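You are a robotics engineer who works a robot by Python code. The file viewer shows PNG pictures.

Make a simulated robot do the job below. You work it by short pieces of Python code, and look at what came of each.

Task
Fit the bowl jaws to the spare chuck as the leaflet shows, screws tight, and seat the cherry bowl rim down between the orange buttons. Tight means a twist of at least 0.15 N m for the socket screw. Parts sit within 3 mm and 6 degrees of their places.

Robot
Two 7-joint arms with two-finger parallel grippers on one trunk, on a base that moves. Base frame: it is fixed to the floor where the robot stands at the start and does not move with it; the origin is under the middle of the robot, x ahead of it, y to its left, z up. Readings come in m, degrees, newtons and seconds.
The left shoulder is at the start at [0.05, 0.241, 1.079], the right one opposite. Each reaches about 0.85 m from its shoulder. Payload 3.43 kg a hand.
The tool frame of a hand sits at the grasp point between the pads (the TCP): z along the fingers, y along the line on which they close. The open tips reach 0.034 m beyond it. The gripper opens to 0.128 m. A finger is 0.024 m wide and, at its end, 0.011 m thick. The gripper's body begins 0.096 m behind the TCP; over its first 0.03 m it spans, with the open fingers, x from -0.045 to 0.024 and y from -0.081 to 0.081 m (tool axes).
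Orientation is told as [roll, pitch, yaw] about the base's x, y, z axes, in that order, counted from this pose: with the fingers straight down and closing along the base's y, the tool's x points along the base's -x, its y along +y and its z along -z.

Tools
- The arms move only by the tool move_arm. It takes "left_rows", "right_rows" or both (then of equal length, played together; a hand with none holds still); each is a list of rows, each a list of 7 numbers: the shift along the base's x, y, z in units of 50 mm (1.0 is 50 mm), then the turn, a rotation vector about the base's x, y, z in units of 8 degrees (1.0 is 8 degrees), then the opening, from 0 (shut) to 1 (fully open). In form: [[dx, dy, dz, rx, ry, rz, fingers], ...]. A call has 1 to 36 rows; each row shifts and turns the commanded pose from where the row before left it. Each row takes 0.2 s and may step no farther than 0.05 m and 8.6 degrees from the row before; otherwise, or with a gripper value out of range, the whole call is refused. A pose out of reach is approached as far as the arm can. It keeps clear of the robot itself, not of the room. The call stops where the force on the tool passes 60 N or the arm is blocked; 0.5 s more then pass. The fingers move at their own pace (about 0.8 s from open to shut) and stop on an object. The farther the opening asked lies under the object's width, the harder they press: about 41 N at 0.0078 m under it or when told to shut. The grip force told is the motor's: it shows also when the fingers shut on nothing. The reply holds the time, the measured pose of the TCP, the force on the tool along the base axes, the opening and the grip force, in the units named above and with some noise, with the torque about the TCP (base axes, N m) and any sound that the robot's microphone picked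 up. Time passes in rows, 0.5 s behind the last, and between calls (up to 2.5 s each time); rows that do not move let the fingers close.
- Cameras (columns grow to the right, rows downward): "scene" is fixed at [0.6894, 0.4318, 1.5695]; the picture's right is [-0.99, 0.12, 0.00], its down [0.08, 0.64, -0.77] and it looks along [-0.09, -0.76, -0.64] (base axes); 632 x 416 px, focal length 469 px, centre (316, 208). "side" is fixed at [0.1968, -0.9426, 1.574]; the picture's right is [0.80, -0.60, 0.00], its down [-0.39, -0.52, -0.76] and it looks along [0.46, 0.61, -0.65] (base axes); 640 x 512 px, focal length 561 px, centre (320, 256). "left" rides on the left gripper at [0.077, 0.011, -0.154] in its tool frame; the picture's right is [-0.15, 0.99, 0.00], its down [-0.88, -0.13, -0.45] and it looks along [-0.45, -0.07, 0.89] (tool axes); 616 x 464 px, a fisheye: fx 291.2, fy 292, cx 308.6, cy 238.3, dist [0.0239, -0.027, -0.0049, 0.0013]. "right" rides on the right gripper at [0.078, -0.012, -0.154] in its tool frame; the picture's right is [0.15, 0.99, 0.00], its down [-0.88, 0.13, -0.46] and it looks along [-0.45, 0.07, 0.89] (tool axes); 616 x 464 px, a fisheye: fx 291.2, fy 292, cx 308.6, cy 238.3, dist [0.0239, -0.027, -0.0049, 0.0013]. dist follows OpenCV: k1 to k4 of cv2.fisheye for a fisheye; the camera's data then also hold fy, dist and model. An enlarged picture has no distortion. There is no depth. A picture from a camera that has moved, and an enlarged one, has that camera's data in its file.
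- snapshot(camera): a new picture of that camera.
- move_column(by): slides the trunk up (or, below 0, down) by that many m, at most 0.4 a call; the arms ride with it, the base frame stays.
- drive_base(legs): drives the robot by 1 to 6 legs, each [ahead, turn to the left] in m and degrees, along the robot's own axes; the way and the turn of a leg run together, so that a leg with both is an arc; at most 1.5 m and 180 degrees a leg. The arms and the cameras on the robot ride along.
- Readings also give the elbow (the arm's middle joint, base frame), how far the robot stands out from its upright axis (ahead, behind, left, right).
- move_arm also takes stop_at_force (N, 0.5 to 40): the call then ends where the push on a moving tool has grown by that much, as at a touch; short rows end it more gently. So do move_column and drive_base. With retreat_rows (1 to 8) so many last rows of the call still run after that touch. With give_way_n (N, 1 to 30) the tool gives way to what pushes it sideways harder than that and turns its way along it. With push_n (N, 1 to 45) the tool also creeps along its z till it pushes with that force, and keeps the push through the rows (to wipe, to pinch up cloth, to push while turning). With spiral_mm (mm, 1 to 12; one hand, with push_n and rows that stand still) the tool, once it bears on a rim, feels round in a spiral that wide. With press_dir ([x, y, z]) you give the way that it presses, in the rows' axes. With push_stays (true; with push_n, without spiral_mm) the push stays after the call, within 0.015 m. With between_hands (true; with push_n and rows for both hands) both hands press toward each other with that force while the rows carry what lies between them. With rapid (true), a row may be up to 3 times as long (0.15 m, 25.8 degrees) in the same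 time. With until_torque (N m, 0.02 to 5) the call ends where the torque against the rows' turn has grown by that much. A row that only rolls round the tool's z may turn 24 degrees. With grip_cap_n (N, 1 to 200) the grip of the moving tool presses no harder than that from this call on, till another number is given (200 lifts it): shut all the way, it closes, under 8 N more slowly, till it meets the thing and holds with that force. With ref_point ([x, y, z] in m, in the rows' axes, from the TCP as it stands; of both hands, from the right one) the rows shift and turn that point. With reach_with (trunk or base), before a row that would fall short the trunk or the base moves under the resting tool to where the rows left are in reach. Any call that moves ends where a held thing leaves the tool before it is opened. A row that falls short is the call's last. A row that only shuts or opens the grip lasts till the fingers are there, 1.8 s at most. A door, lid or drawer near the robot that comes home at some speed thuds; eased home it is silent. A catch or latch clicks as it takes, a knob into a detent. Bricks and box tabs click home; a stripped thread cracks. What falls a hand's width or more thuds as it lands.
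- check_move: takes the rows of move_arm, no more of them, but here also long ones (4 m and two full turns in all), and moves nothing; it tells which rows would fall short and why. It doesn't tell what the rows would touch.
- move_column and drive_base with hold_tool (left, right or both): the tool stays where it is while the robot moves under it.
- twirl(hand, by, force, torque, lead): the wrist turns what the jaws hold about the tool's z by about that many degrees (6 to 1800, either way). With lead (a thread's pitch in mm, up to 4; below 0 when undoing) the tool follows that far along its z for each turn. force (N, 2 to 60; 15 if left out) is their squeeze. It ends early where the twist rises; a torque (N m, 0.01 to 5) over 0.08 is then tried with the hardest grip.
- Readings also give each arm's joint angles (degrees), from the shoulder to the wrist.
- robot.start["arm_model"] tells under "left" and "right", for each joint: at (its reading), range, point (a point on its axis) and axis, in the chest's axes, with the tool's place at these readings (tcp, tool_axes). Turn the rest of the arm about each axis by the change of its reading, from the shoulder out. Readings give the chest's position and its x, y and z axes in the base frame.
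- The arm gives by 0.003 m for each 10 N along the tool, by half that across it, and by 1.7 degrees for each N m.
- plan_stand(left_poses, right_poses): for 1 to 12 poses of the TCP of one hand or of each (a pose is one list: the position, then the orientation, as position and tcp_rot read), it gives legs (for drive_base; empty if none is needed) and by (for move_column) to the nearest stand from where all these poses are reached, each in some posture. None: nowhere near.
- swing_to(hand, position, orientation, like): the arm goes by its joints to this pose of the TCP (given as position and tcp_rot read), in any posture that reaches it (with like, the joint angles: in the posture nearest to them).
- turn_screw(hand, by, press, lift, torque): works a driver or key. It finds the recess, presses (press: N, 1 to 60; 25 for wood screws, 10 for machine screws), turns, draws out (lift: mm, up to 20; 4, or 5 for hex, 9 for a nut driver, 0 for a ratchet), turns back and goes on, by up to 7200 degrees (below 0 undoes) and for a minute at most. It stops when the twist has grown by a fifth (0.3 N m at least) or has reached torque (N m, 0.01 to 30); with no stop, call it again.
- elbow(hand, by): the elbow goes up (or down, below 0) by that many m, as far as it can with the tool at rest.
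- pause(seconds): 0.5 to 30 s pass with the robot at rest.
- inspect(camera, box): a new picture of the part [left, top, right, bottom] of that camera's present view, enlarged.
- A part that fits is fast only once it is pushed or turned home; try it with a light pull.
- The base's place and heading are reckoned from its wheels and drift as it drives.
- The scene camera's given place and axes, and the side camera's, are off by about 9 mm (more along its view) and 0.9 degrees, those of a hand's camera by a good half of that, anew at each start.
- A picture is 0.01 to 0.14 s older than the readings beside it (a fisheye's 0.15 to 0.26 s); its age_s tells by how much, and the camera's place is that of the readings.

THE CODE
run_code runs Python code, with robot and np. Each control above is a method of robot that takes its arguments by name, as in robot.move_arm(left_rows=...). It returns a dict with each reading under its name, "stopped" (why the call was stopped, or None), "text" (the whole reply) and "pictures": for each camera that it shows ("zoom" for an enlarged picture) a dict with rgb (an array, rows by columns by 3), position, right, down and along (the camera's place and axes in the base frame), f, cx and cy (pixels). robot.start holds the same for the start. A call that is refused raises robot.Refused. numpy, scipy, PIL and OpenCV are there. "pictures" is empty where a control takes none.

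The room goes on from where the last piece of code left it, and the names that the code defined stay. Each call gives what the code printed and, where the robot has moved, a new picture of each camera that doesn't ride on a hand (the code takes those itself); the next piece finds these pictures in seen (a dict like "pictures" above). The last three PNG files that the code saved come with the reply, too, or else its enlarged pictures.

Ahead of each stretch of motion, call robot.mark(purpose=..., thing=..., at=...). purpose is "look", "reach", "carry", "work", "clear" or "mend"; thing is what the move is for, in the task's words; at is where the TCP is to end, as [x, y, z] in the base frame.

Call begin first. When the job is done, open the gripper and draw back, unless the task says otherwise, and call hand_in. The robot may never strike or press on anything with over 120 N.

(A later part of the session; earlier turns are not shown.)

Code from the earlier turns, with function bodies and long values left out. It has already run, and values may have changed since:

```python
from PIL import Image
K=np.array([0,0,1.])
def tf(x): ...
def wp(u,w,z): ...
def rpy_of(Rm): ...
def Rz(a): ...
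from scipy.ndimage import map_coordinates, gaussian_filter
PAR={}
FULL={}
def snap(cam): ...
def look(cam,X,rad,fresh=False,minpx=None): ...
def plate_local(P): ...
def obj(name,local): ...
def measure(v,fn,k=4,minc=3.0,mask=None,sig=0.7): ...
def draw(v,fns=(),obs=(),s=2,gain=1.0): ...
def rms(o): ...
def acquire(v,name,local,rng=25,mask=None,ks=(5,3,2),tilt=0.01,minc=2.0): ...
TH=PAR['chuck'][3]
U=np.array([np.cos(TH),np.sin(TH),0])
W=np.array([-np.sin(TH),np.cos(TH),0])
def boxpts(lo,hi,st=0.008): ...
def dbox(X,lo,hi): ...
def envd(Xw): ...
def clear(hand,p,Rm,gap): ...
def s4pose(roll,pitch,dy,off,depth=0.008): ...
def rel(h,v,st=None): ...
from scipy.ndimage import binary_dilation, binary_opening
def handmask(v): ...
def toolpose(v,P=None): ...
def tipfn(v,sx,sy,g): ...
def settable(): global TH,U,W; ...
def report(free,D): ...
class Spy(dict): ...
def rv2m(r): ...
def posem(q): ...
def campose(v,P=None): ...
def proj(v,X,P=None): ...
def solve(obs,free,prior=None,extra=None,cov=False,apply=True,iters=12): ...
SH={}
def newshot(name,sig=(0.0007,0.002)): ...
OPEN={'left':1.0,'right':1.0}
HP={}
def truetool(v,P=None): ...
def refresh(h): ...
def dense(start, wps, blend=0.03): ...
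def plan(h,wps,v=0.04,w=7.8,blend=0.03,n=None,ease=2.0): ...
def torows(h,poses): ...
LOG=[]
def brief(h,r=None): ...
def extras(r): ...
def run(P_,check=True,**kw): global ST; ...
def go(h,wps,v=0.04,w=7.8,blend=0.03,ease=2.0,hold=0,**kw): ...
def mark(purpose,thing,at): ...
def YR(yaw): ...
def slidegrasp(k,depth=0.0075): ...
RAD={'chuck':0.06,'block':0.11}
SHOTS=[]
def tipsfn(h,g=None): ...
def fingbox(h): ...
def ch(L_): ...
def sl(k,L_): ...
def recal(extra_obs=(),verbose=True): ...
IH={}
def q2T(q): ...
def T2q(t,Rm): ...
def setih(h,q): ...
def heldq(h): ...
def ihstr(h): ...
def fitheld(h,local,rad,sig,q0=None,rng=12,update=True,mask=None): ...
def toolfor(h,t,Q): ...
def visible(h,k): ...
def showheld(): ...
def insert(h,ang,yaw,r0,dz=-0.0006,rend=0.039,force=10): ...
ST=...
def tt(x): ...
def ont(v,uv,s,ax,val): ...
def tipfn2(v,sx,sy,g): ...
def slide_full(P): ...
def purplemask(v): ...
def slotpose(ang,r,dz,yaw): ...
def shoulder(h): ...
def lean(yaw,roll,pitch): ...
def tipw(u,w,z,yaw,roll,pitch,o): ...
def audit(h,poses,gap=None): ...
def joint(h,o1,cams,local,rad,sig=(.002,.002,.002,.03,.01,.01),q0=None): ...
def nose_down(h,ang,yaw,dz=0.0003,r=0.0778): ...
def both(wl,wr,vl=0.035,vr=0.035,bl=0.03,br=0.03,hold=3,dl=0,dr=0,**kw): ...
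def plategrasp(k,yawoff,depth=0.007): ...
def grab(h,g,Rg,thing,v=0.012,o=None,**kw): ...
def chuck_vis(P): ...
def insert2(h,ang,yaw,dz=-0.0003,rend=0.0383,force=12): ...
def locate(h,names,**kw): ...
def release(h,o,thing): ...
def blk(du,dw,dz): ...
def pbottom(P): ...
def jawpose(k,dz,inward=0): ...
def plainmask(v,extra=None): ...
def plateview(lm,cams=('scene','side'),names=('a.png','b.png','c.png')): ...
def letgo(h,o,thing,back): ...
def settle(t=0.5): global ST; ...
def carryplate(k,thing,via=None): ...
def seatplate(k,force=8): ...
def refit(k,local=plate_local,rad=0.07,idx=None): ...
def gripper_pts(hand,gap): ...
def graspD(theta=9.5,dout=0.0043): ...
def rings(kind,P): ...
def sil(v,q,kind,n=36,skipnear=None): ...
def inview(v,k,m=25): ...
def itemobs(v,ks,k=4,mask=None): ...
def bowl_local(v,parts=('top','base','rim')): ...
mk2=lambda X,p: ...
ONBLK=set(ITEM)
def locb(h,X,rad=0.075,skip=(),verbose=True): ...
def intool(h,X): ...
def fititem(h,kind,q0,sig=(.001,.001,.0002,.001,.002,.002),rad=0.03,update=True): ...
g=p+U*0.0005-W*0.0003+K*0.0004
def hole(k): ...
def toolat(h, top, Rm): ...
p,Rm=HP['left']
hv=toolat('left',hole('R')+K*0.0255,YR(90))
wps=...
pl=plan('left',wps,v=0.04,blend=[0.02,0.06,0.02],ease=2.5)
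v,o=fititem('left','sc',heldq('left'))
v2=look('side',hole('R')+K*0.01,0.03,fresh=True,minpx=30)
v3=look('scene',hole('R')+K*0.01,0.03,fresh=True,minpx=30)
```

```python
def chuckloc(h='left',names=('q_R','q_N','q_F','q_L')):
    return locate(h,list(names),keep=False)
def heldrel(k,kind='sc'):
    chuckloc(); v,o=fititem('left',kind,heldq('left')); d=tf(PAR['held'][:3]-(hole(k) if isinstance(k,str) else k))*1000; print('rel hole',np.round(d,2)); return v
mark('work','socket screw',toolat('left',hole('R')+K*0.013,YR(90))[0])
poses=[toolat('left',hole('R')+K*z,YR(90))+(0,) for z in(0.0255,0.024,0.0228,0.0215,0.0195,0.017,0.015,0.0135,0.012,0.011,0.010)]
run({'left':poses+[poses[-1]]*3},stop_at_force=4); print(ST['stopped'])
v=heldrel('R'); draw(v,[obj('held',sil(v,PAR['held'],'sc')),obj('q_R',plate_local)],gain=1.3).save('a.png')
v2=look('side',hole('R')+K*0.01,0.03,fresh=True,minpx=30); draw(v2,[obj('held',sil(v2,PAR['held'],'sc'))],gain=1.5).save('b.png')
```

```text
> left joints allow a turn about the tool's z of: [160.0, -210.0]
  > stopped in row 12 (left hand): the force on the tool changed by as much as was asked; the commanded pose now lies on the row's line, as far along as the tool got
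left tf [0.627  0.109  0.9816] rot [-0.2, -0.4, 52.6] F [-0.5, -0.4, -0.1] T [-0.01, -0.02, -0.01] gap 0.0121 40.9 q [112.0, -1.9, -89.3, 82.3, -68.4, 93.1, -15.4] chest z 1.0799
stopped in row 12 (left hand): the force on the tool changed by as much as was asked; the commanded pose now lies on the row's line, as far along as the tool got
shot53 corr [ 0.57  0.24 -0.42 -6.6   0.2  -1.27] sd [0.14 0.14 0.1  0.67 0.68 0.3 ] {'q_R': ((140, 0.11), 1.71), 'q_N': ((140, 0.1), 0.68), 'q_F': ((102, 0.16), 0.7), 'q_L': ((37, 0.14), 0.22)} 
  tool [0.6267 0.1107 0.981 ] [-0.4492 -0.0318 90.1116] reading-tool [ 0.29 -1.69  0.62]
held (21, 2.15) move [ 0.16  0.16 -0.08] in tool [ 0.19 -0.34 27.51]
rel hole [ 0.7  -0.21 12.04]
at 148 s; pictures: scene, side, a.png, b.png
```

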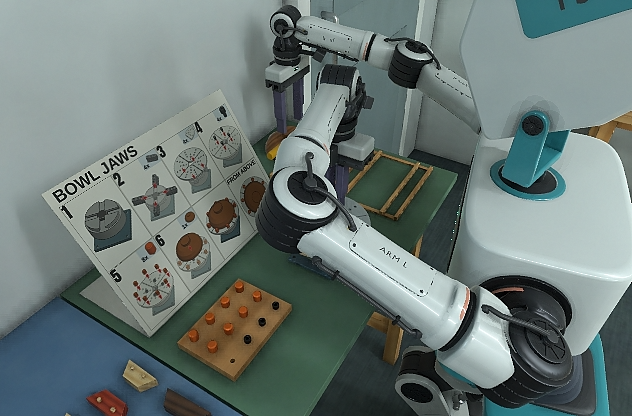

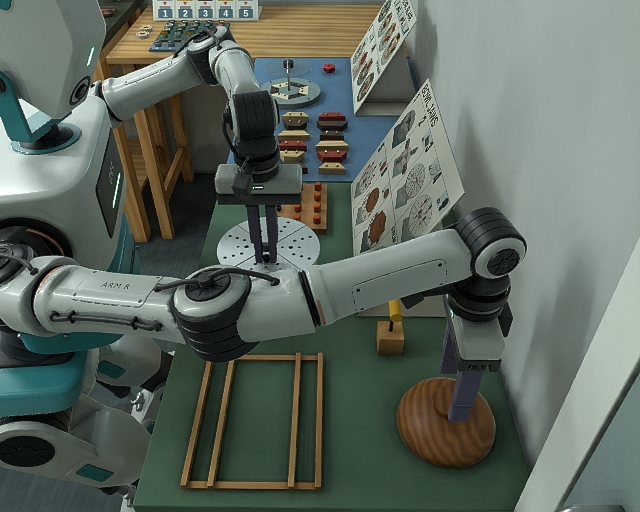

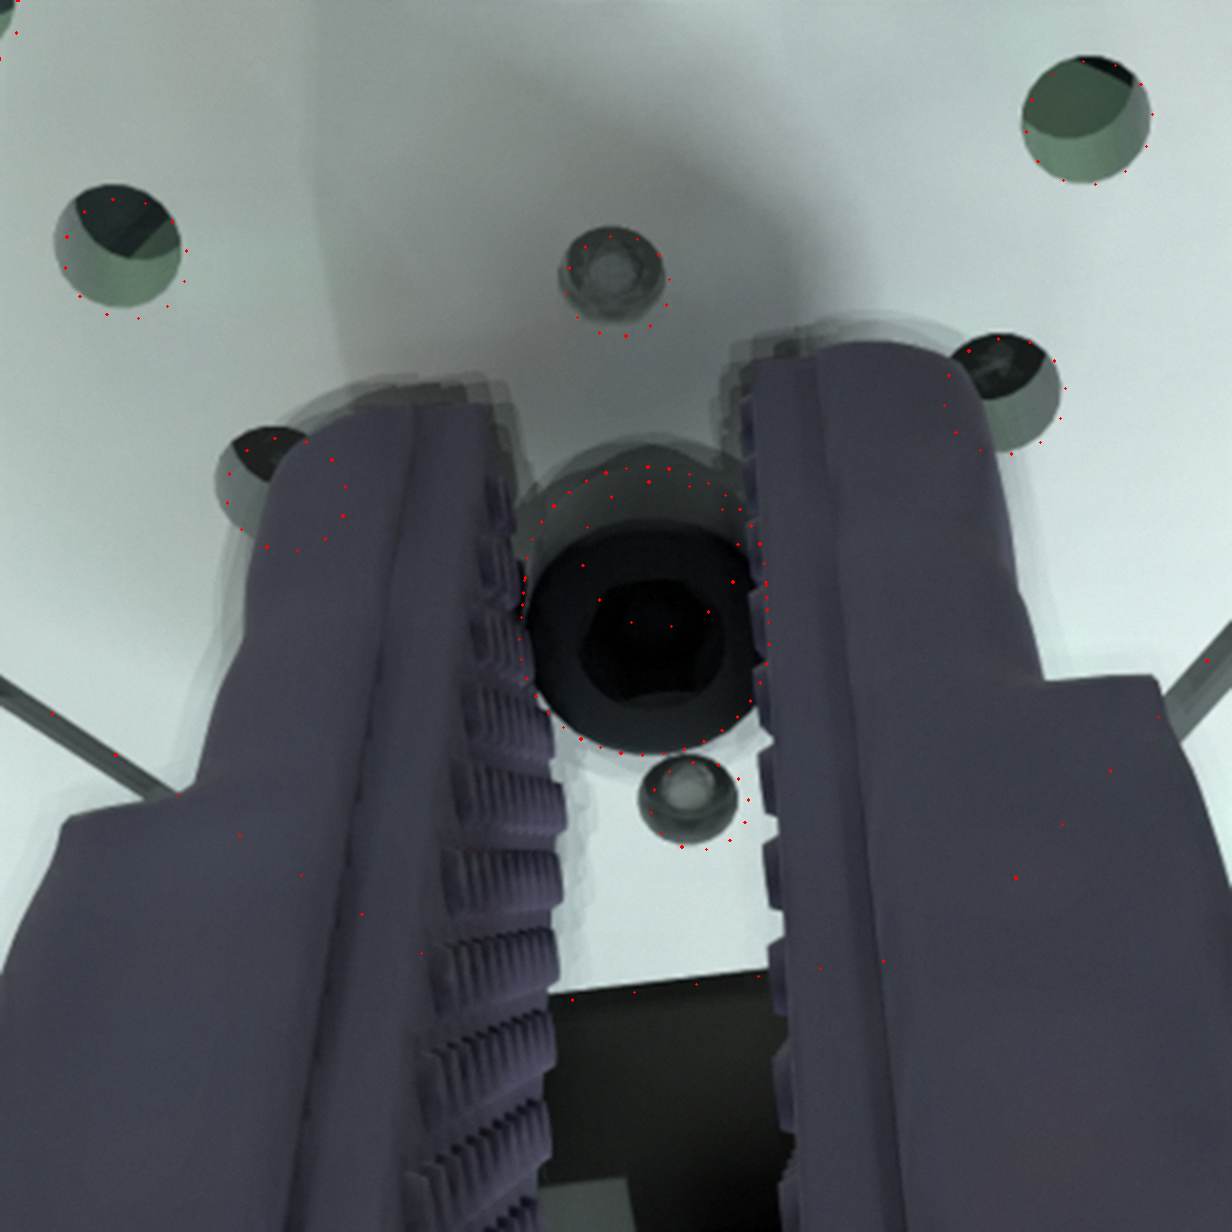

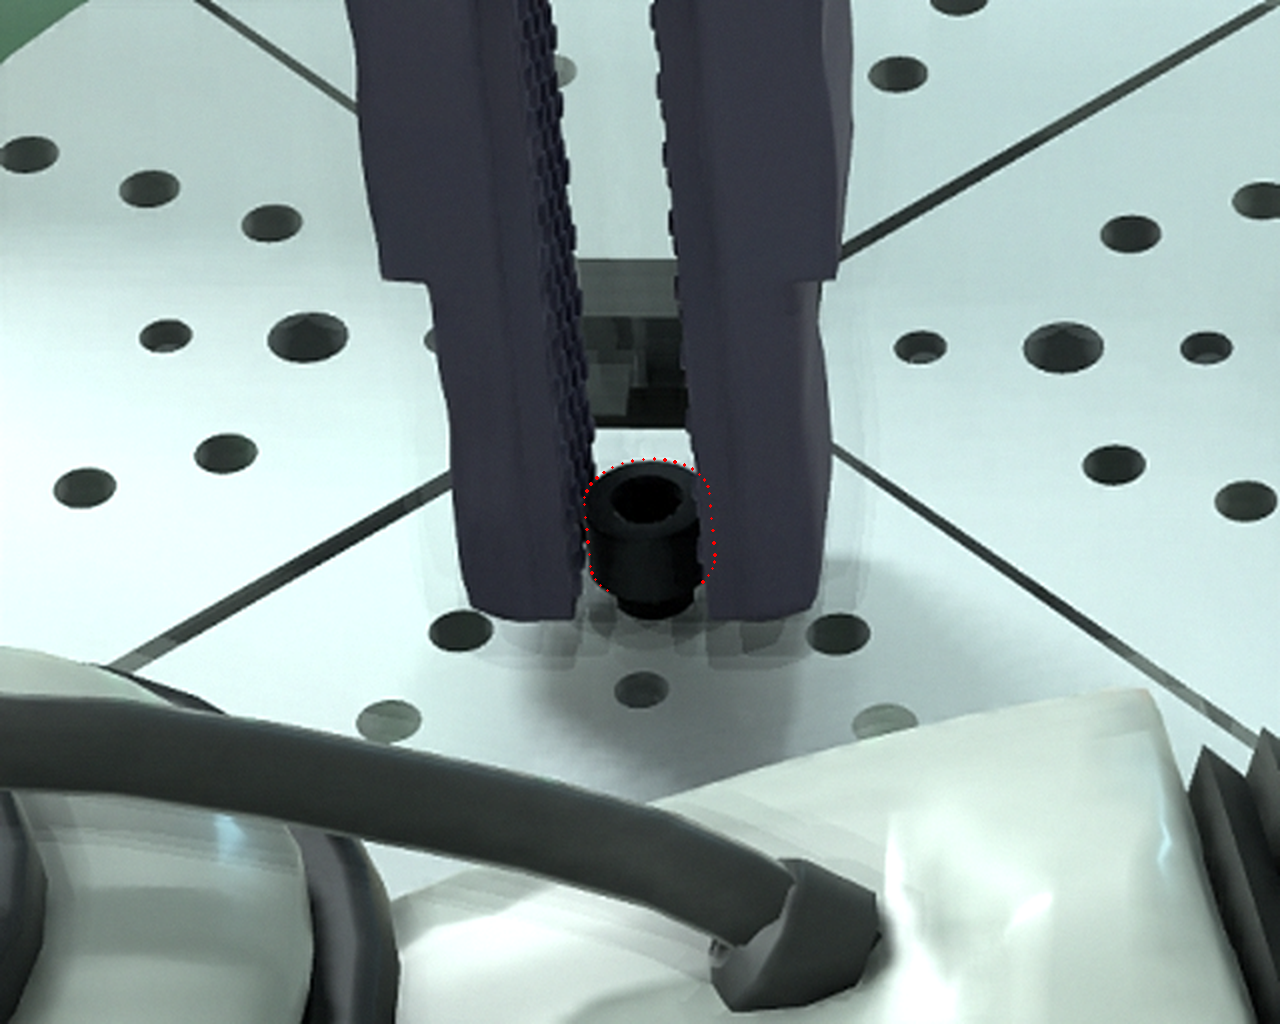

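```python
def twirl(h,**kw):
    global ST
    ST=robot.twirl(hand=h,**kw); LOG.append(ST); extras(ST); refresh(h); brief(h); OPEN[h]=ST[h+'_finger_gap']/0.128-0.005; return ST
mark('work','socket screw',HP['left'][0]-K*0.004)
t0=ST['t']
twirl('left',by=1400,lead=1.25,torque=0.3); print(ST['stopped'],ST['t']-t0); print(ST['text'])
v2=look('side',hole('R')+K*0.01,0.03,fresh=True,minpx=30); draw(v2,gain=1.5).save('b.png')
v=look('left',hole('R')+K*0.008,0.035); draw(v,gain=1.3).save('a.png')
```

```text
> fingers rolled: 1220.0
  > strokes: 8
left tf [0.6269 0.11   0.9779] rot [-0.1, -0.4, -88.1] F [0.06, 0.07, -0.1] T [0.0, 0.02, -0.05] gap 0.0206 0.1 q [98.8, -3.0, -74.9, 83.1, -82.8, 105.0, -152.7] chest z 1.0799
None 66.1
t: 214.1
left_position: [0.5636, -0.2957, 0.9779]
left_tcp_rot: [-0.1, -0.4, -88.1]
left_ft_force: [0.0, -0.4, -0.3]
left_mean force: [0.06, 0.07, -0.1]
left_torque: [0.0, 0.02, -0.05]
left_finger_gap: 0.0206
left_grasp_force: 0.1
left_joint angles: [98.8, -3.0, -74.9, 83.1, -82.8, 105.0, -152.7]
left_elbow: [0.6701, -0.0251, 1.1318]
right_position: [0.6263, -0.6746, 0.959]
right_tcp_rot: [0.0, 0.0, -37.5]
right_ft_force: [0.1, 0.7, 0.3]
right_mean force: [0.01, 0.14, 0.14]
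right_torque: [0.01, 0.01, -0.01]
right_finger_gap: 0.0684
right_grasp_force: 0.1
right_joint angles: [102.8, 32.4, -93.6, 36.0, -86.2, 100.6, -166.0]
right_elbow: [0.3639, -0.5387, 1.1395]
trunk travel left (down, up): [-0.251, 0.15]
robot x, y, heading: [0.2612, -0.0457, -27.2]
stands out: [0.658, 0.28, 0.294, 0.46]
chest position: [0.2609, -0.047, 1.0799]
chest axes: [[0.8897, -0.4565, 0.0], [0.4565, 0.8897, 0.0], [0.0, 0.0, 1.0]]
fingers rolled: 1220.0
strokes: 8
at 214 s; pictures: scene, side, b.png, a.png
```

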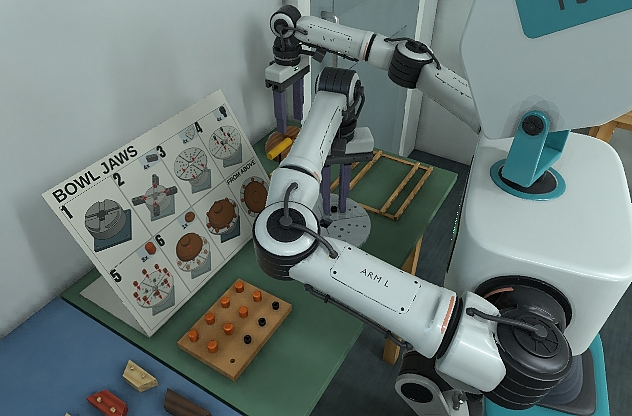

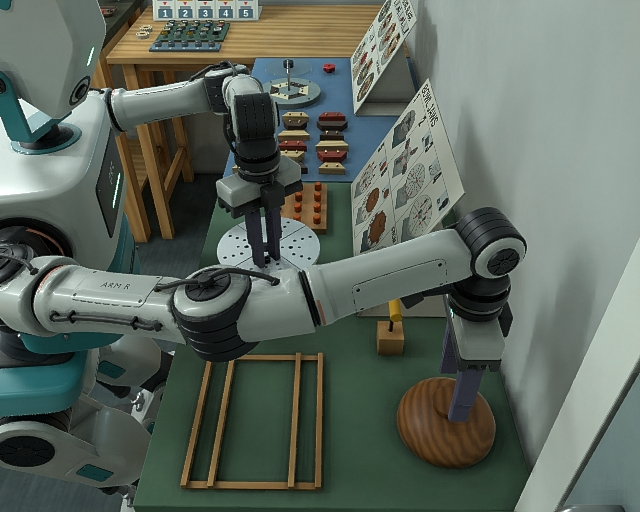

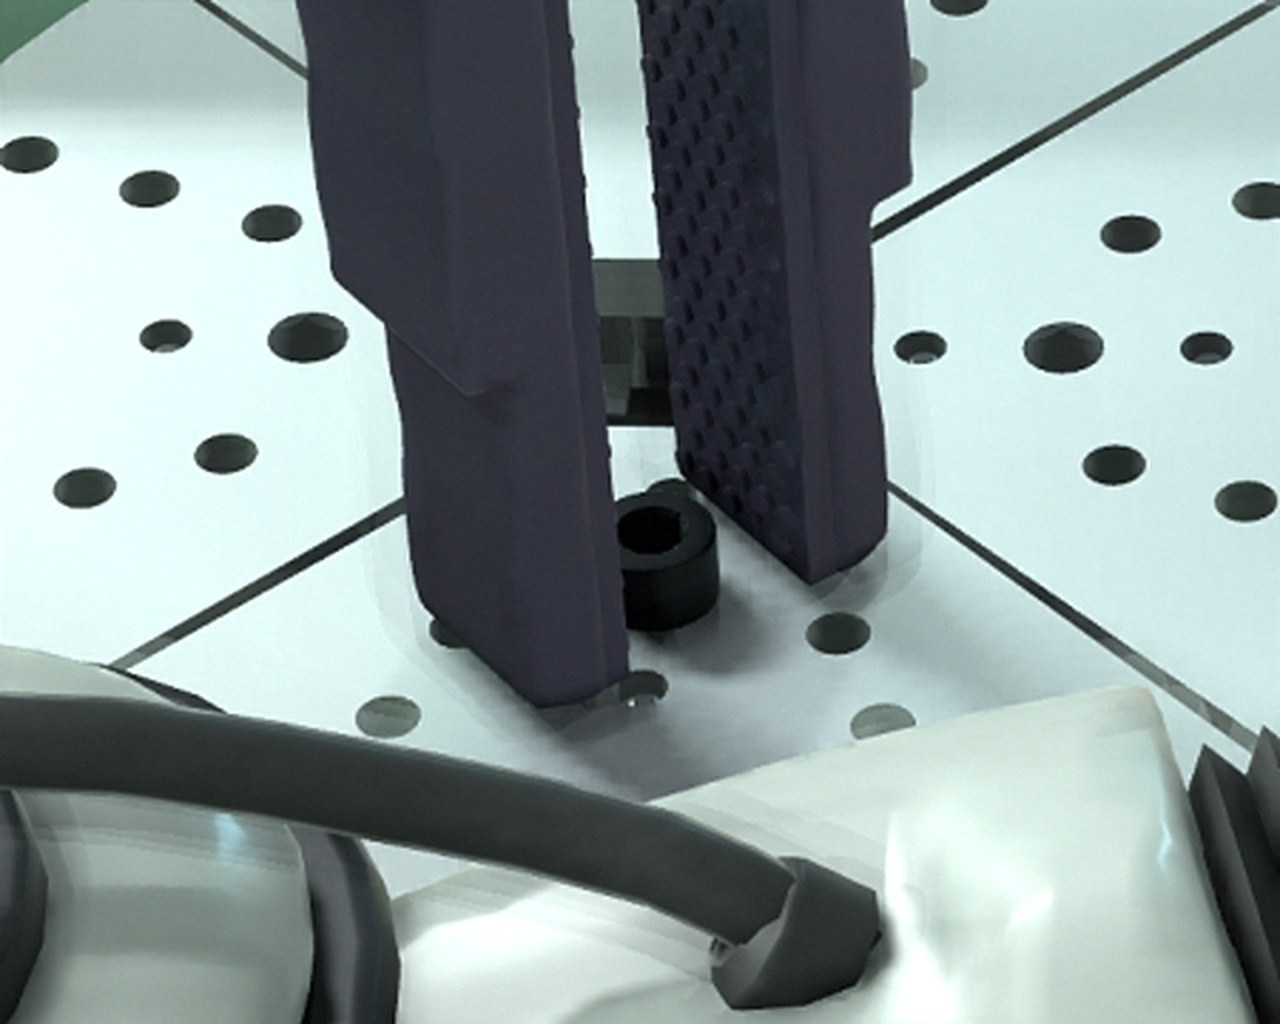

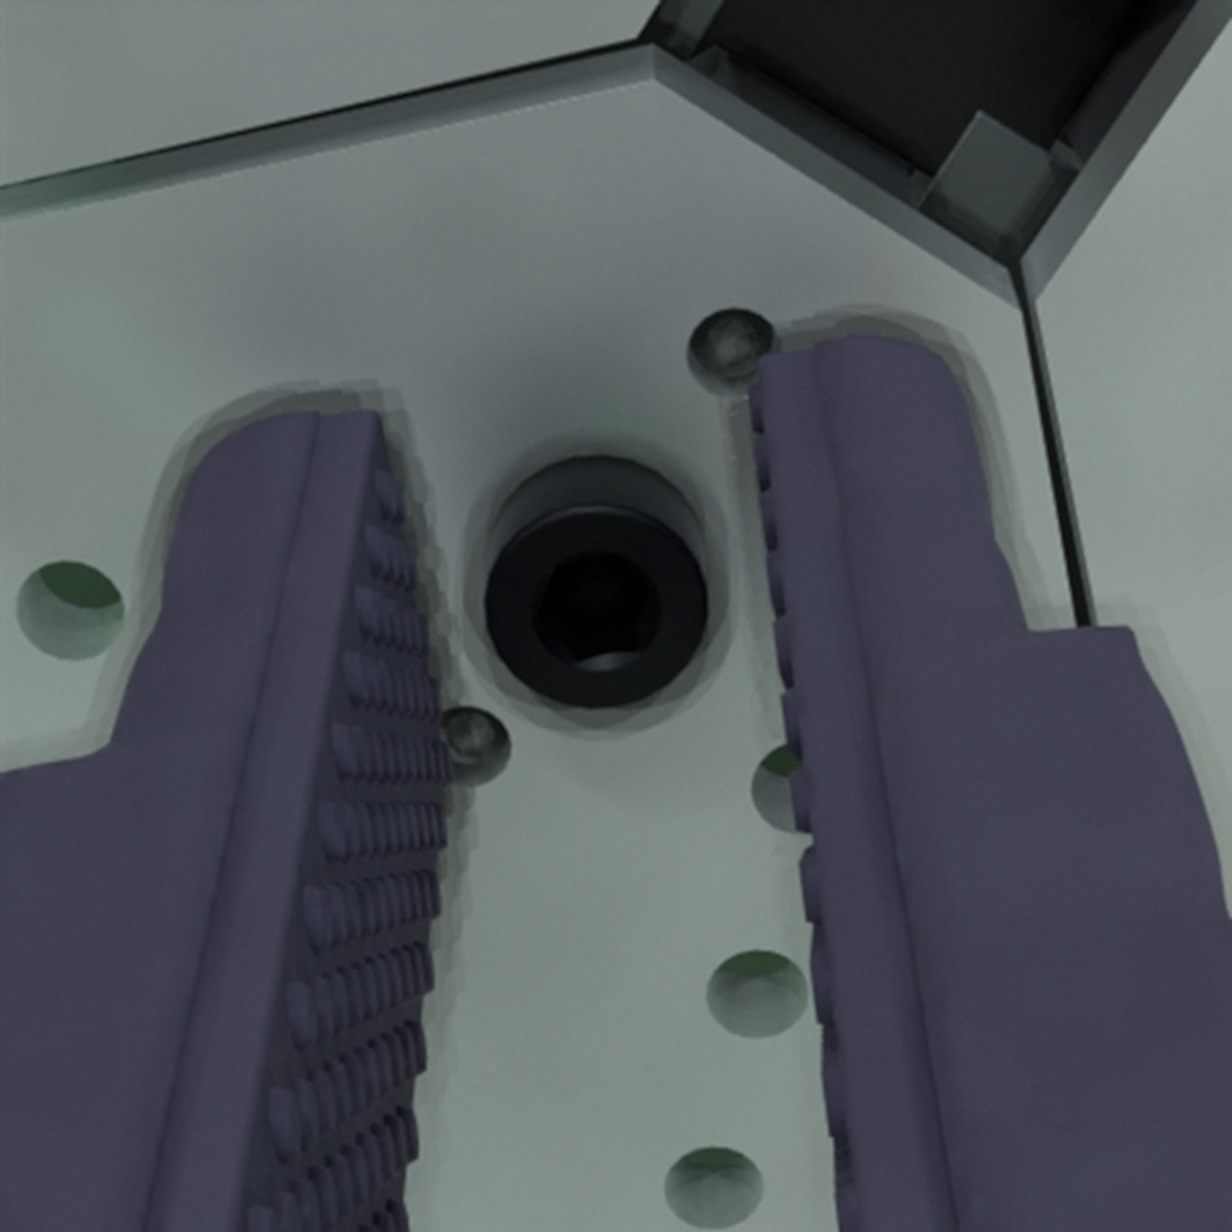

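```python
def headfit(k,q0=None,h='left',kind='sc',cams=('side',),refitplate=True,name='held',z0=None):
    """joint fit of hand pose, plate k and the part standing in it"""
    snap(h); lm=[n for n in('q_R','q_N','q_F','q_L') if visible(h,n)]
    nm=newshot('shot%d'%len(SHOTS),(0.001,0.003)); obs=[]; vs={}
    for n in lm:
        v=look(h,PAR[n][:3],RAD[n]); v['extra']=nm; vs[n]=v; o=acquire(v,n,plate_local,rng=20,mask=handmask(v)); o['s']=0.7; obs.append(o)
    fx=[]
    for c in cams:
        v=look(c,PAR['q_'+k][:3],0.07,fresh=True); o=acquire(v,'q_'+k,plate_local,rng=5,mask=purplemask(v))
        if o['ownrms'][1]<0.3: obs.append(o)
    pr={nm:(np.zeros(6),SH[nm]),'q_'+k:(PAR['q_'+k].copy(),np.array([.001,.001,.0001,.02,.001,.001]))}
    solve(obs,{nm:None,'q_'+k:[0,1,3]},pr)
    SHOTS.append(dict(h=h,name=nm,obs=obs,vs=vs,st=ST)); FULL[h]['extra']=nm; HP[h]=truetool(v if not lm else vs[lm[0]])
    print('plates',[(o['name'],rms(o)) for o in obs],'\nplate',k,np.round(tf(PAR['q_'+k][:3]-PAR['chuck'][:3])*1000,2),round(np.degrees(PAR['q_'+k][3]-TH),2),'tool rel hole',np.round(tf(HP[h][0]-hole(k))*1000,2),rpy_of(Rz(-np.degrees(TH))@HP[h][1]))
    q0=np.r_[hole(k)+K*(z0 or 0.0085),0,0,0] if q0 is None else q0; PAR[name]=q0.copy()
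    vh=look(h,q0[:3],0.035); vh['extra']=nm; vv=[vh]+[look(c,q0[:3],0.03,fresh=True,minpx=30) for c in cams]
    for kk in(7,4,3):
        oo=[]
        for v in vv:
            m=darkmask(v,q0) if kind=='sc' else purplemask(v)
            o=measure(v,obj(name,sil(v,PAR[name],kind)),kk,minc=4,mask=m,sig=1.0); o['s']=1.0 if v is vh else 0.5; oo.append(o)
        solve(oo,{name:[0,1,2]},{name:(q0,np.array([.0005,.0005,.002,1,1,1]))})
    print('head rel hole',np.round(tf(PAR[name][:3]-hole(k))*1000,2),[rms(o) for o in oo])
    return vv,oo
def darkmask(v,q):
    im=gaussian_filter(v['rgb'].astype(float),(1.5,1.5,0)); pm=(im[...,2]>im[...,1]*1.12+1)&(im[...,0]>im[...,1]*0.93)&(im.sum(-1)>60)
    pm=binary_dilation(binary_opening(pm,iterations=3),iterations=5); H,Wd=pm.shape
    return lambda X,p: ~pm[np.clip(p[:,1].astype(int),0,H-1),np.clip(p[:,0].astype(int),0,Wd-1)]
vv,oo=headfit('R')
for v,o,n in zip(vv,oo,'ab'): draw(v,[obj('held',sil(v,PAR['held'],'sc')),obj('q_R',plate_local)],[o],gain=1.6).save(n+'.png')
```

```text
plates [('q_R', (109, 0.14)), ('q_N', (170, 0.19)), ('q_F', (156, 0.09)), ('q_L', (170, 0.21)), ('q_R', (103, 0.2))] 
plate R [  0.22 -39.8   16.81] -90.93 tool rel hole [ 0.12  0.02 35.38] [ -0.2006  -0.3291 -50.4033]
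head rel hole [0.11 0.01 7.88] [(45, 1.14), (18, 0.31)]
at 214 s; pictures: a.png, b.png
```

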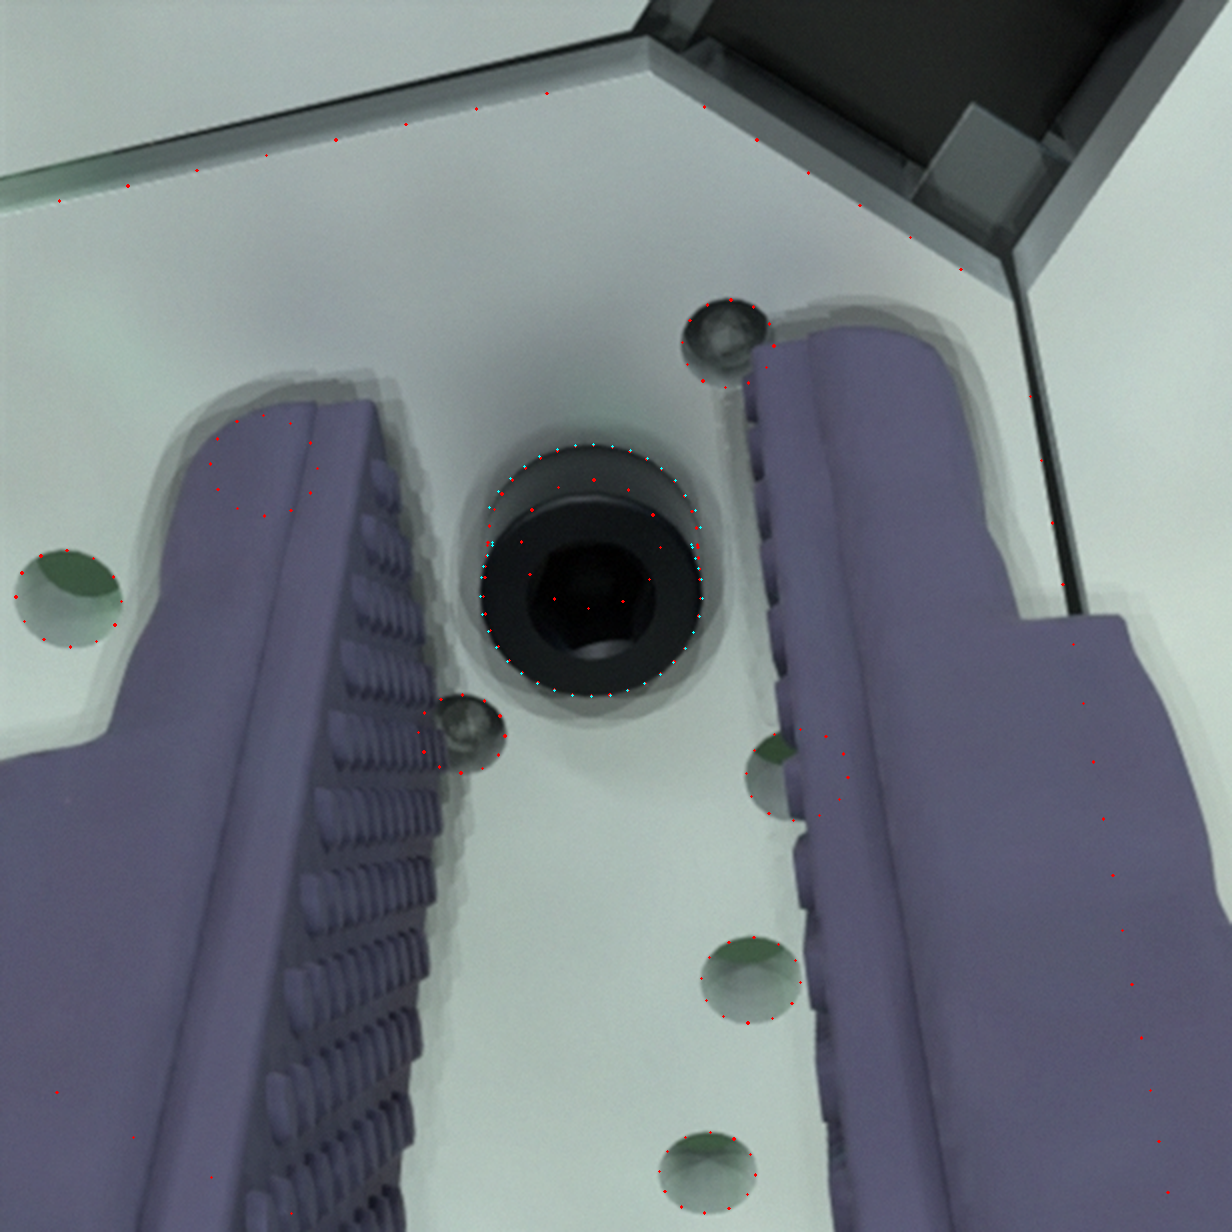

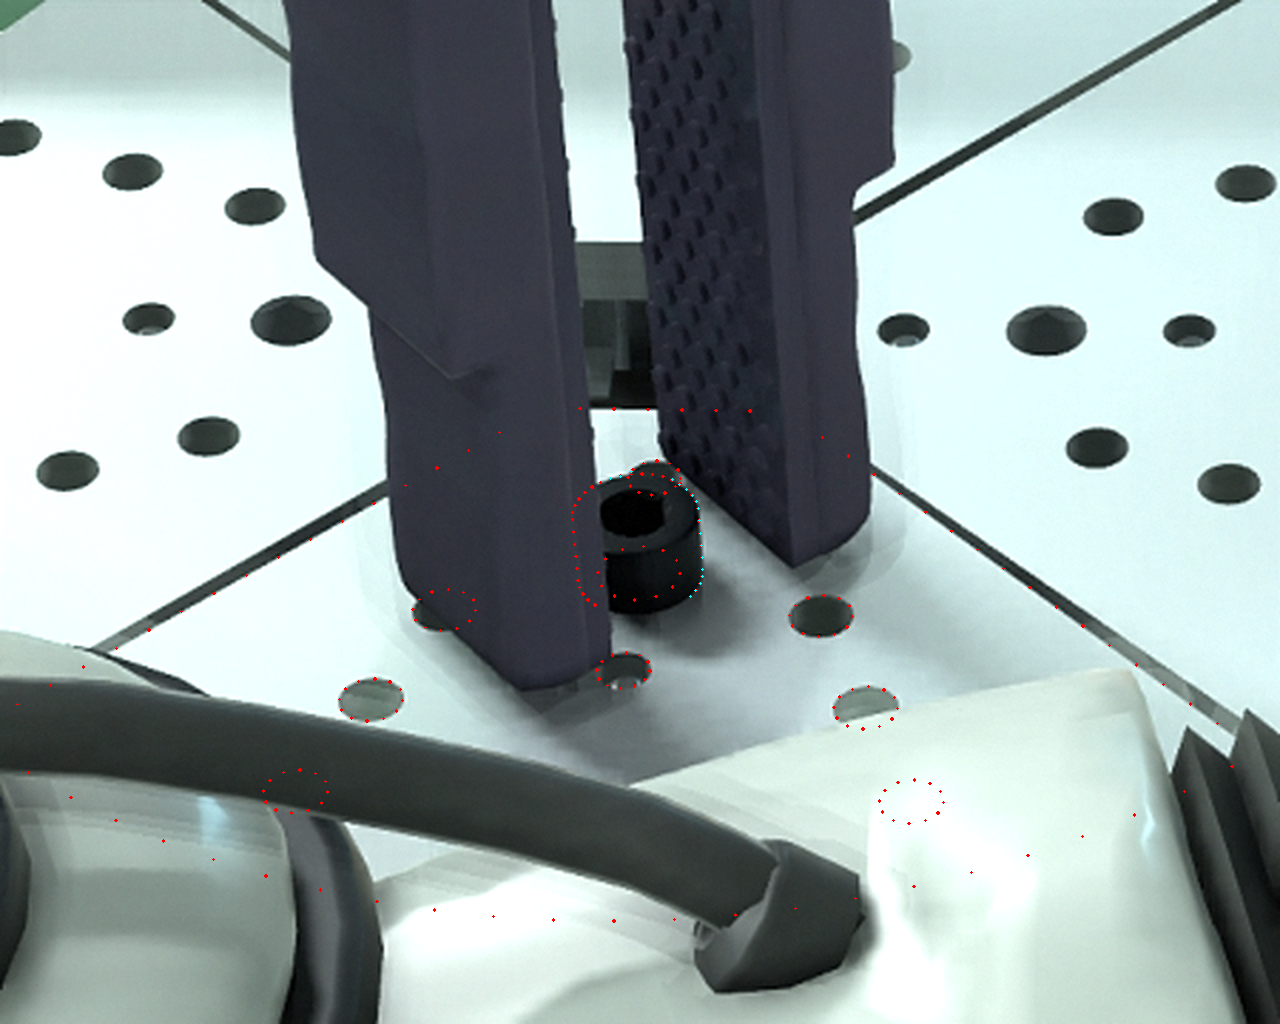

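```python
mark('work','socket screw',HP['left'][0])
t0=ST['t']
twirl('left',by=170,lead=1.25,torque=0.3); print(ST['stopped'],ST['t']-t0); print(ST['text'])
vv,oo=headfit('R')
for v,o,n in zip(vv,oo,'ab'): draw(v,[obj('held',sil(v,PAR['held'],'sc')),obj('q_R',plate_local)],gain=1.6).save(n+'.png')
```

```text
> fingers rolled: 170.0
  > strokes: 3
left tf [0.6271 0.1076 0.9782] rot [-0.1, -0.4, -78.1] F [-0.07, 0.18, -0.08] T [-0.01, 0.02, 0.02] gap 0.021 0.0 q [99.2, -3.0, -75.3, 83.2, -82.5, 104.6, -142.6] chest z 1.0799
None 21.200000000000017
t: 235.3
left_position: [0.5623, -0.2978, 0.9782]
left_tcp_rot: [-0.1, -0.4, -78.1]
left_ft_force: [-0.1, -0.6, -0.2]
left_mean force: [-0.07, 0.18, -0.08]
left_torque: [-0.01, 0.02, 0.02]
left_finger_gap: 0.021
left_grasp_force: 0.0
left_joint angles: [99.2, -3.0, -75.3, 83.2, -82.5, 104.6, -142.6]
left_elbow: [0.67, -0.0222, 1.1364]
right_position: [0.6262, -0.6746, 0.959]
right_tcp_rot: [0.0, 0.0, -37.5]
right_ft_force: [-0.3, -0.6, -0.1]
right_mean force: [-0.03, -0.22, 0.07]
right_torque: [-0.02, 0.02, -0.02]
right_finger_gap: 0.0684
right_grasp_force: 0.1
right_joint angles: [102.8, 32.4, -93.6, 36.0, -86.2, 100.6, -166.0]
right_elbow: [0.3639, -0.5387, 1.1395]
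trunk travel left (down, up): [-0.251, 0.15]
robot x, y, heading: [0.2612, -0.0457, -27.2]
stands out: [0.658, 0.28, 0.294, 0.46]
chest position: [0.2609, -0.047, 1.0799]
chest axes: [[0.8897, -0.4565, 0.0], [0.4565, 0.8897, 0.0], [0.0, 0.0, 1.0]]
fingers rolled: 170.0
strokes: 3
plates [('q_R', (114, 0.11)), ('q_N', (170, 0.21)), ('q_F', (153, 0.1)), ('q_L', (170, 0.14)), ('q_R', (95, 0.2))] 
plate R [ -0.13 -40.25  16.81] -92.24 tool rel hole [ 0.32 -0.2  35.55] [ -0.1654  -0.393  -40.4235]
head rel hole [0.   0.07 7.73] [(42, 0.73), (16, 0.68)]
at 235 s; pictures: scene, side, a.png, b.png
```

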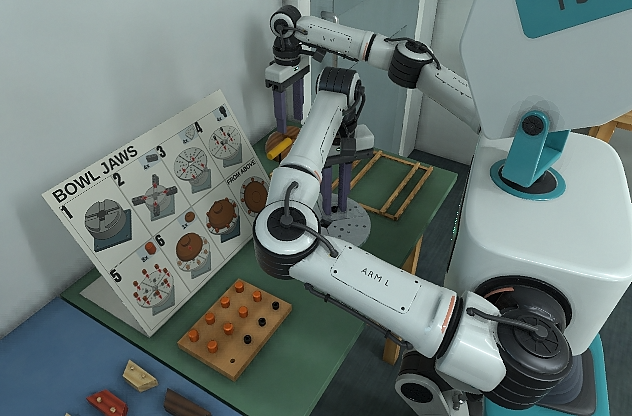

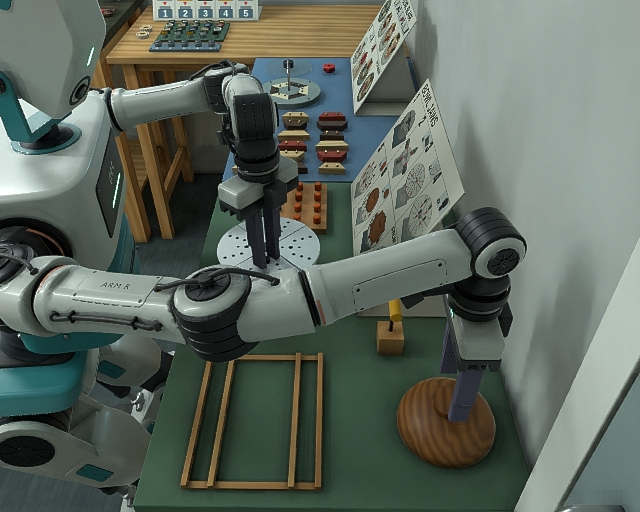

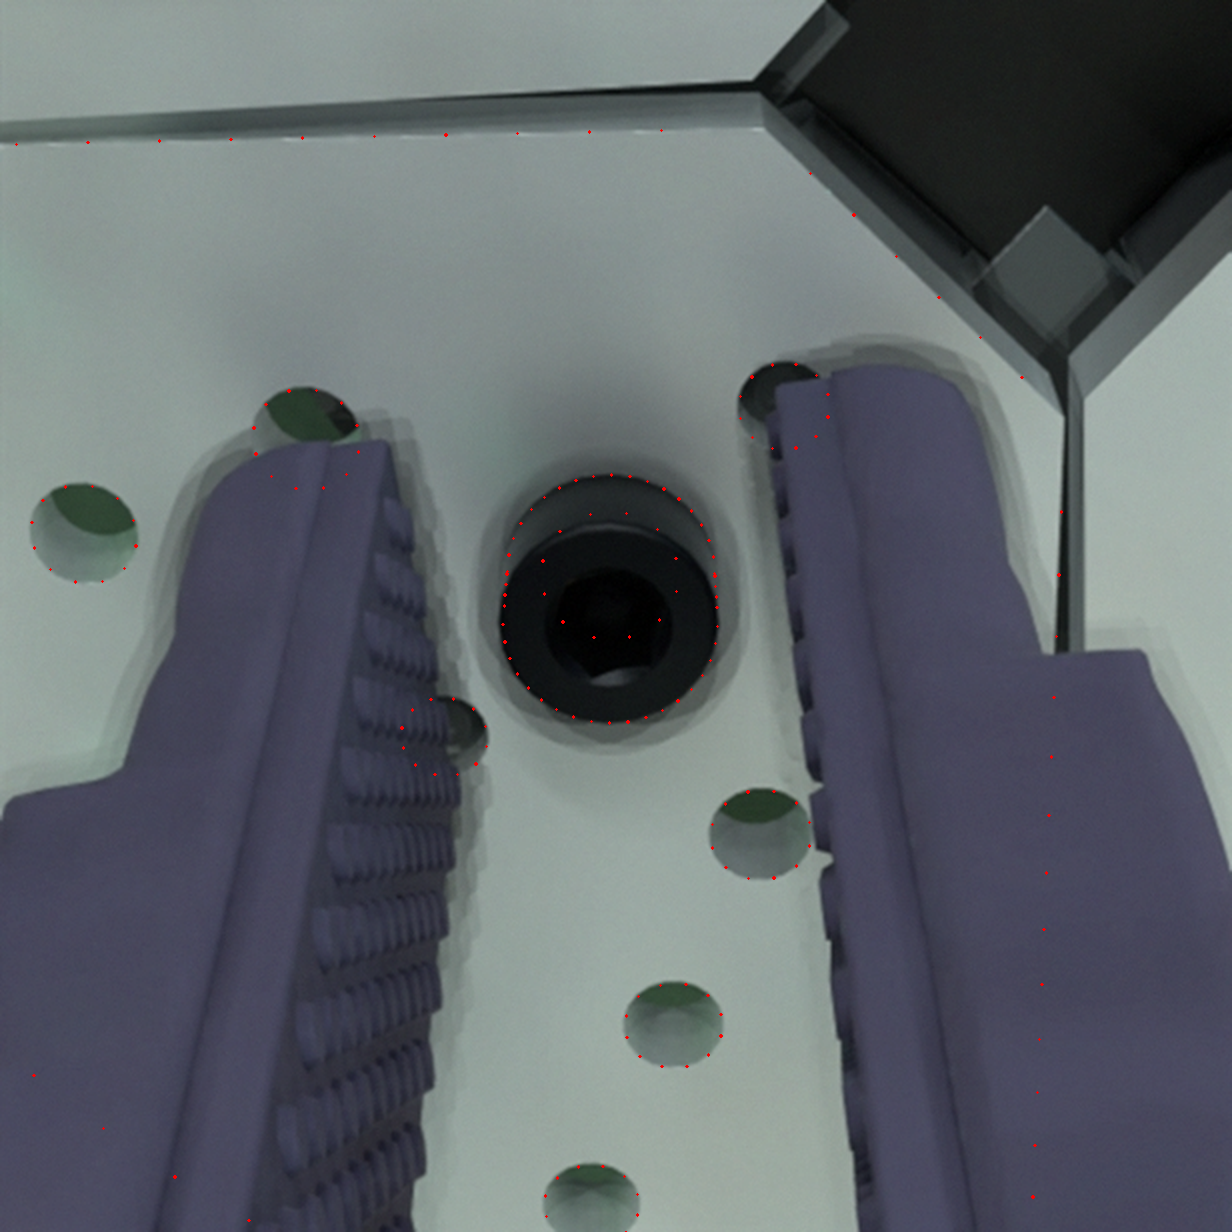

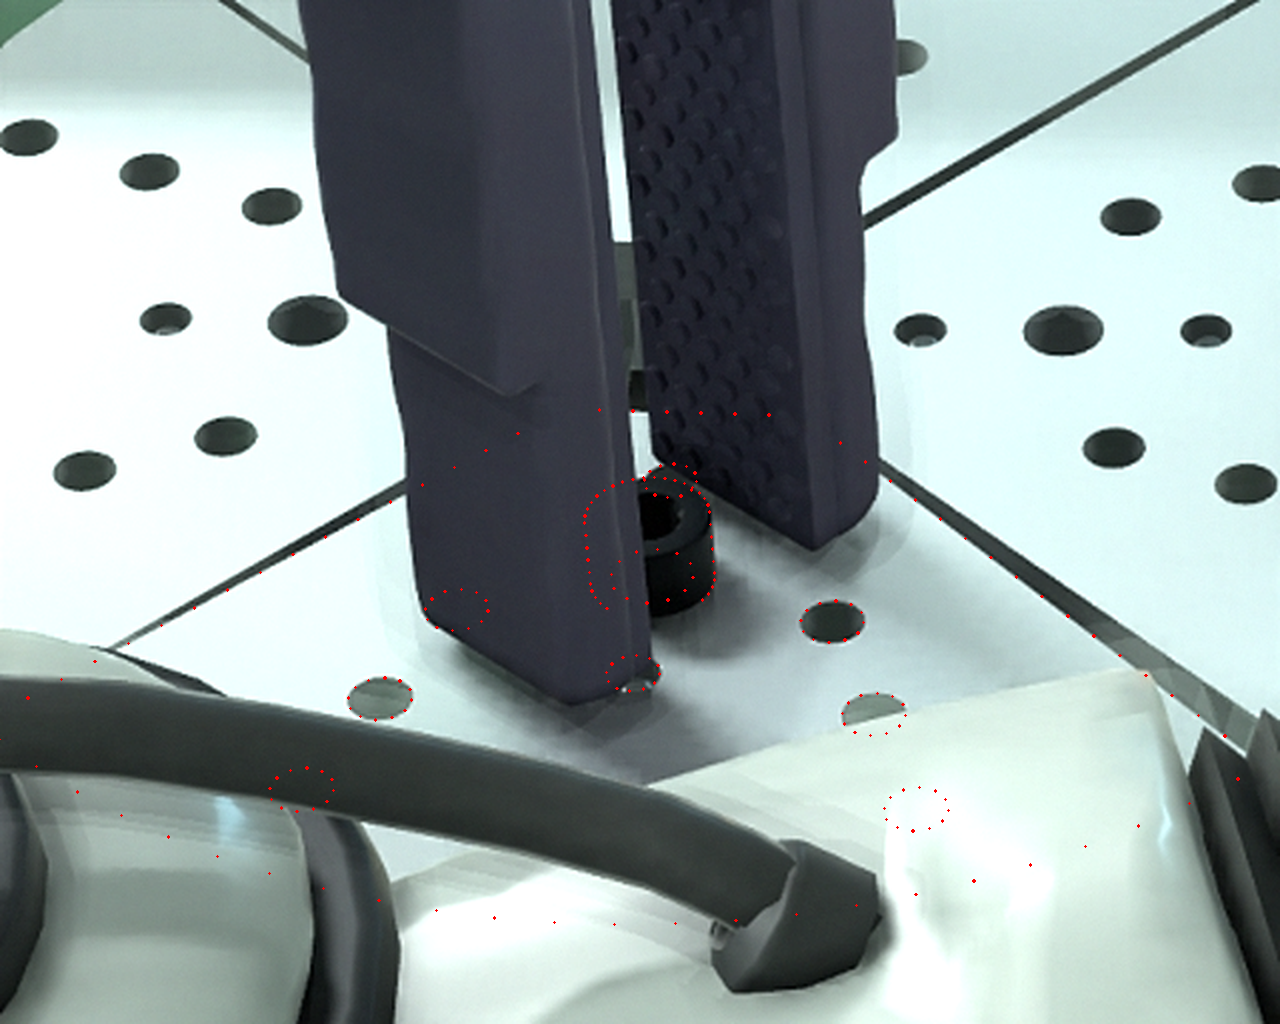

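```python
def rectify(v,c,half=0.008,n=400,gam=0.5):
    s=np.linspace(-half,half,n); A,B=np.meshgrid(s,s)
    X=c+(-B).reshape(-1,1)*U+(-A).reshape(-1,1)*W   # up = +u, left = +w : as seen from above
    p=proj(v,X); im=np.stack([map_coordinates(gaussian_filter(v['rgb'][...,i].astype(float),0.6),[p[:,1]-.5,p[:,0]-.5],order=3,mode='nearest') for i in range(3)],-1).reshape(n,n,3)
    return (np.clip(im/60,0,1)**gam*255).astype(np.uint8)
c=hole('R')+K*0.0079
ims=[rectify(SHOTS[i]['vs']['q_R'],c+(K*0.004 if i==-3 else 0)) for i in(-3,-2,-1)]
ims2=[rectify(vv[0],c),rectify(vv[1],c),np.zeros((400,400,3),np.uint8)]
Image.fromarray(np.vstack([np.hstack(ims),np.hstack(ims2)])).save('a.png')
print({k:v for k,v in ST.items() if k not in('text','pictures')}.keys())
```

```text
dict_keys(['stopped', 't', 'left_position', 'left_tcp_rot', 'left_ft_force', 'left_mean force', 'left_torque', 'left_finger_gap', 'left_grasp_force', 'left_joint angles', 'left_elbow', 'right_position', 'right_tcp_rot', 'right_ft_force', 'right_mean force', 'right_torque', 'right_finger_gap', 'right_grasp_force', 'right_joint angles', 'right_elbow', 'trunk travel left (down, up)', 'robot x, y, heading', 'stands out', 'chest position', 'chest axes', 'fingers rolled', 'strokes'])
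at 235 s; pictures: a.png
```

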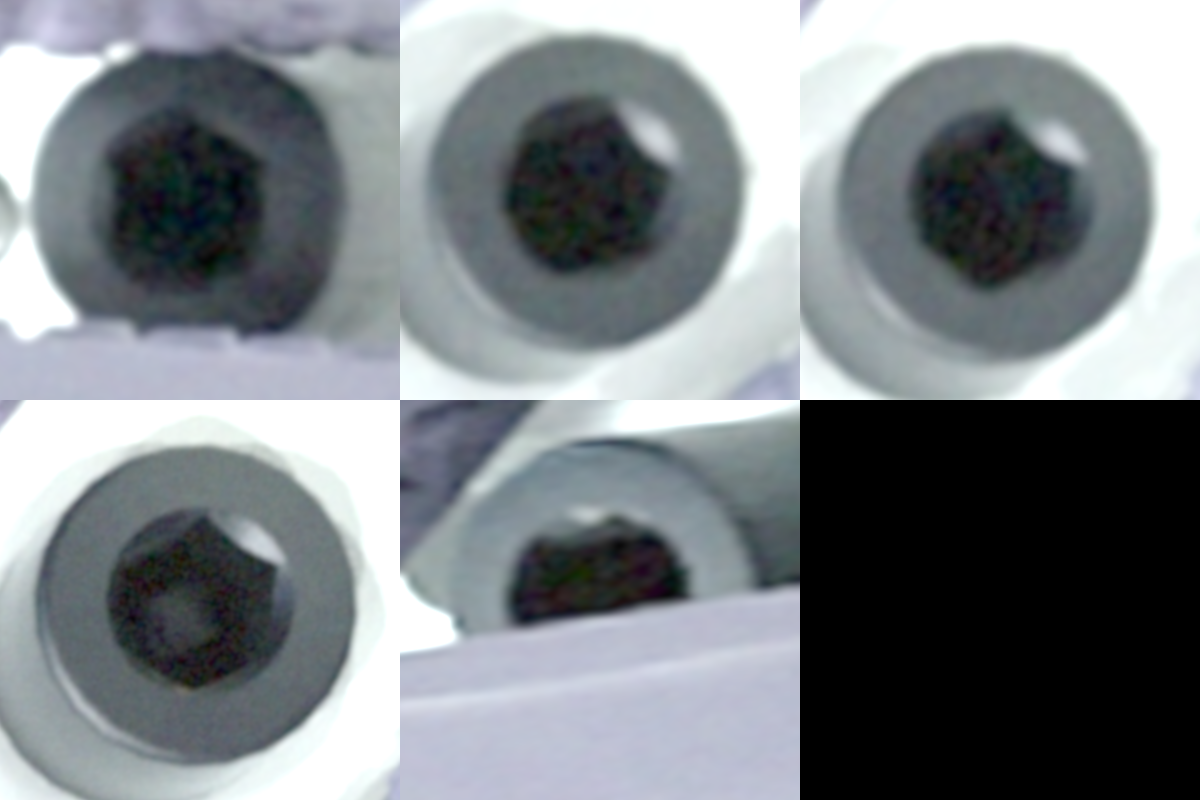

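```python
def rollrows(deg,n,o=0,dz=0): return [[0,0,dz/0.05/n,0,0,-deg/8/n,o]]*n   # deg>0: clockwise from above
def rawmove(h,rows,**kw):
    global ST
    ST=robot.move_arm(**{h+'_rows':[[float(x) for x in r] for r in rows]},**kw); LOG.append(ST); extras(ST); refresh(h); brief(h); OPEN[h]=rows[-1][6]; return ST
mark('work','socket screw',HP['left'][0])
rawmove('left',[[0,0,0,0,0,0,0]])
rawmove('left',rollrows(18,6),until_torque=0.25); print(ST['stopped'],ST['t'])
v=look('left',hole('R')+K*0.008,0.03); Image.fromarray(np.hstack([rectify(vv[0],c),rectify(v,c)])).save('a.png')
```

```text
> left joints allow a turn about the tool's z of: [30.0, -340.0]
left tf [0.6271 0.1076 0.9782] rot [-0.1, -0.4, -78.1] F [0.09, -0.01, -0.06] T [0.01, -0.02, -0.03] gap 0.0121 41.5 q [99.2, -3.0, -75.3, 83.2, -82.5, 104.6, -142.6] chest z 1.0799
  > left joints allow a turn about the tool's z of: [10.0, -360.0]
left tf [0.6271 0.1076 0.9782] rot [-0.2, -0.4, -95.9] F [-0.3, 0.2, -0.3] T [0.0, 0.0, 0.07] gap 0.0117 41.2 q [101.1, -2.5, -77.3, 83.0, -80.2, 102.8, -160.8] chest z 1.0777
None 237.7
at 238 s; pictures: scene, side, a.png
```

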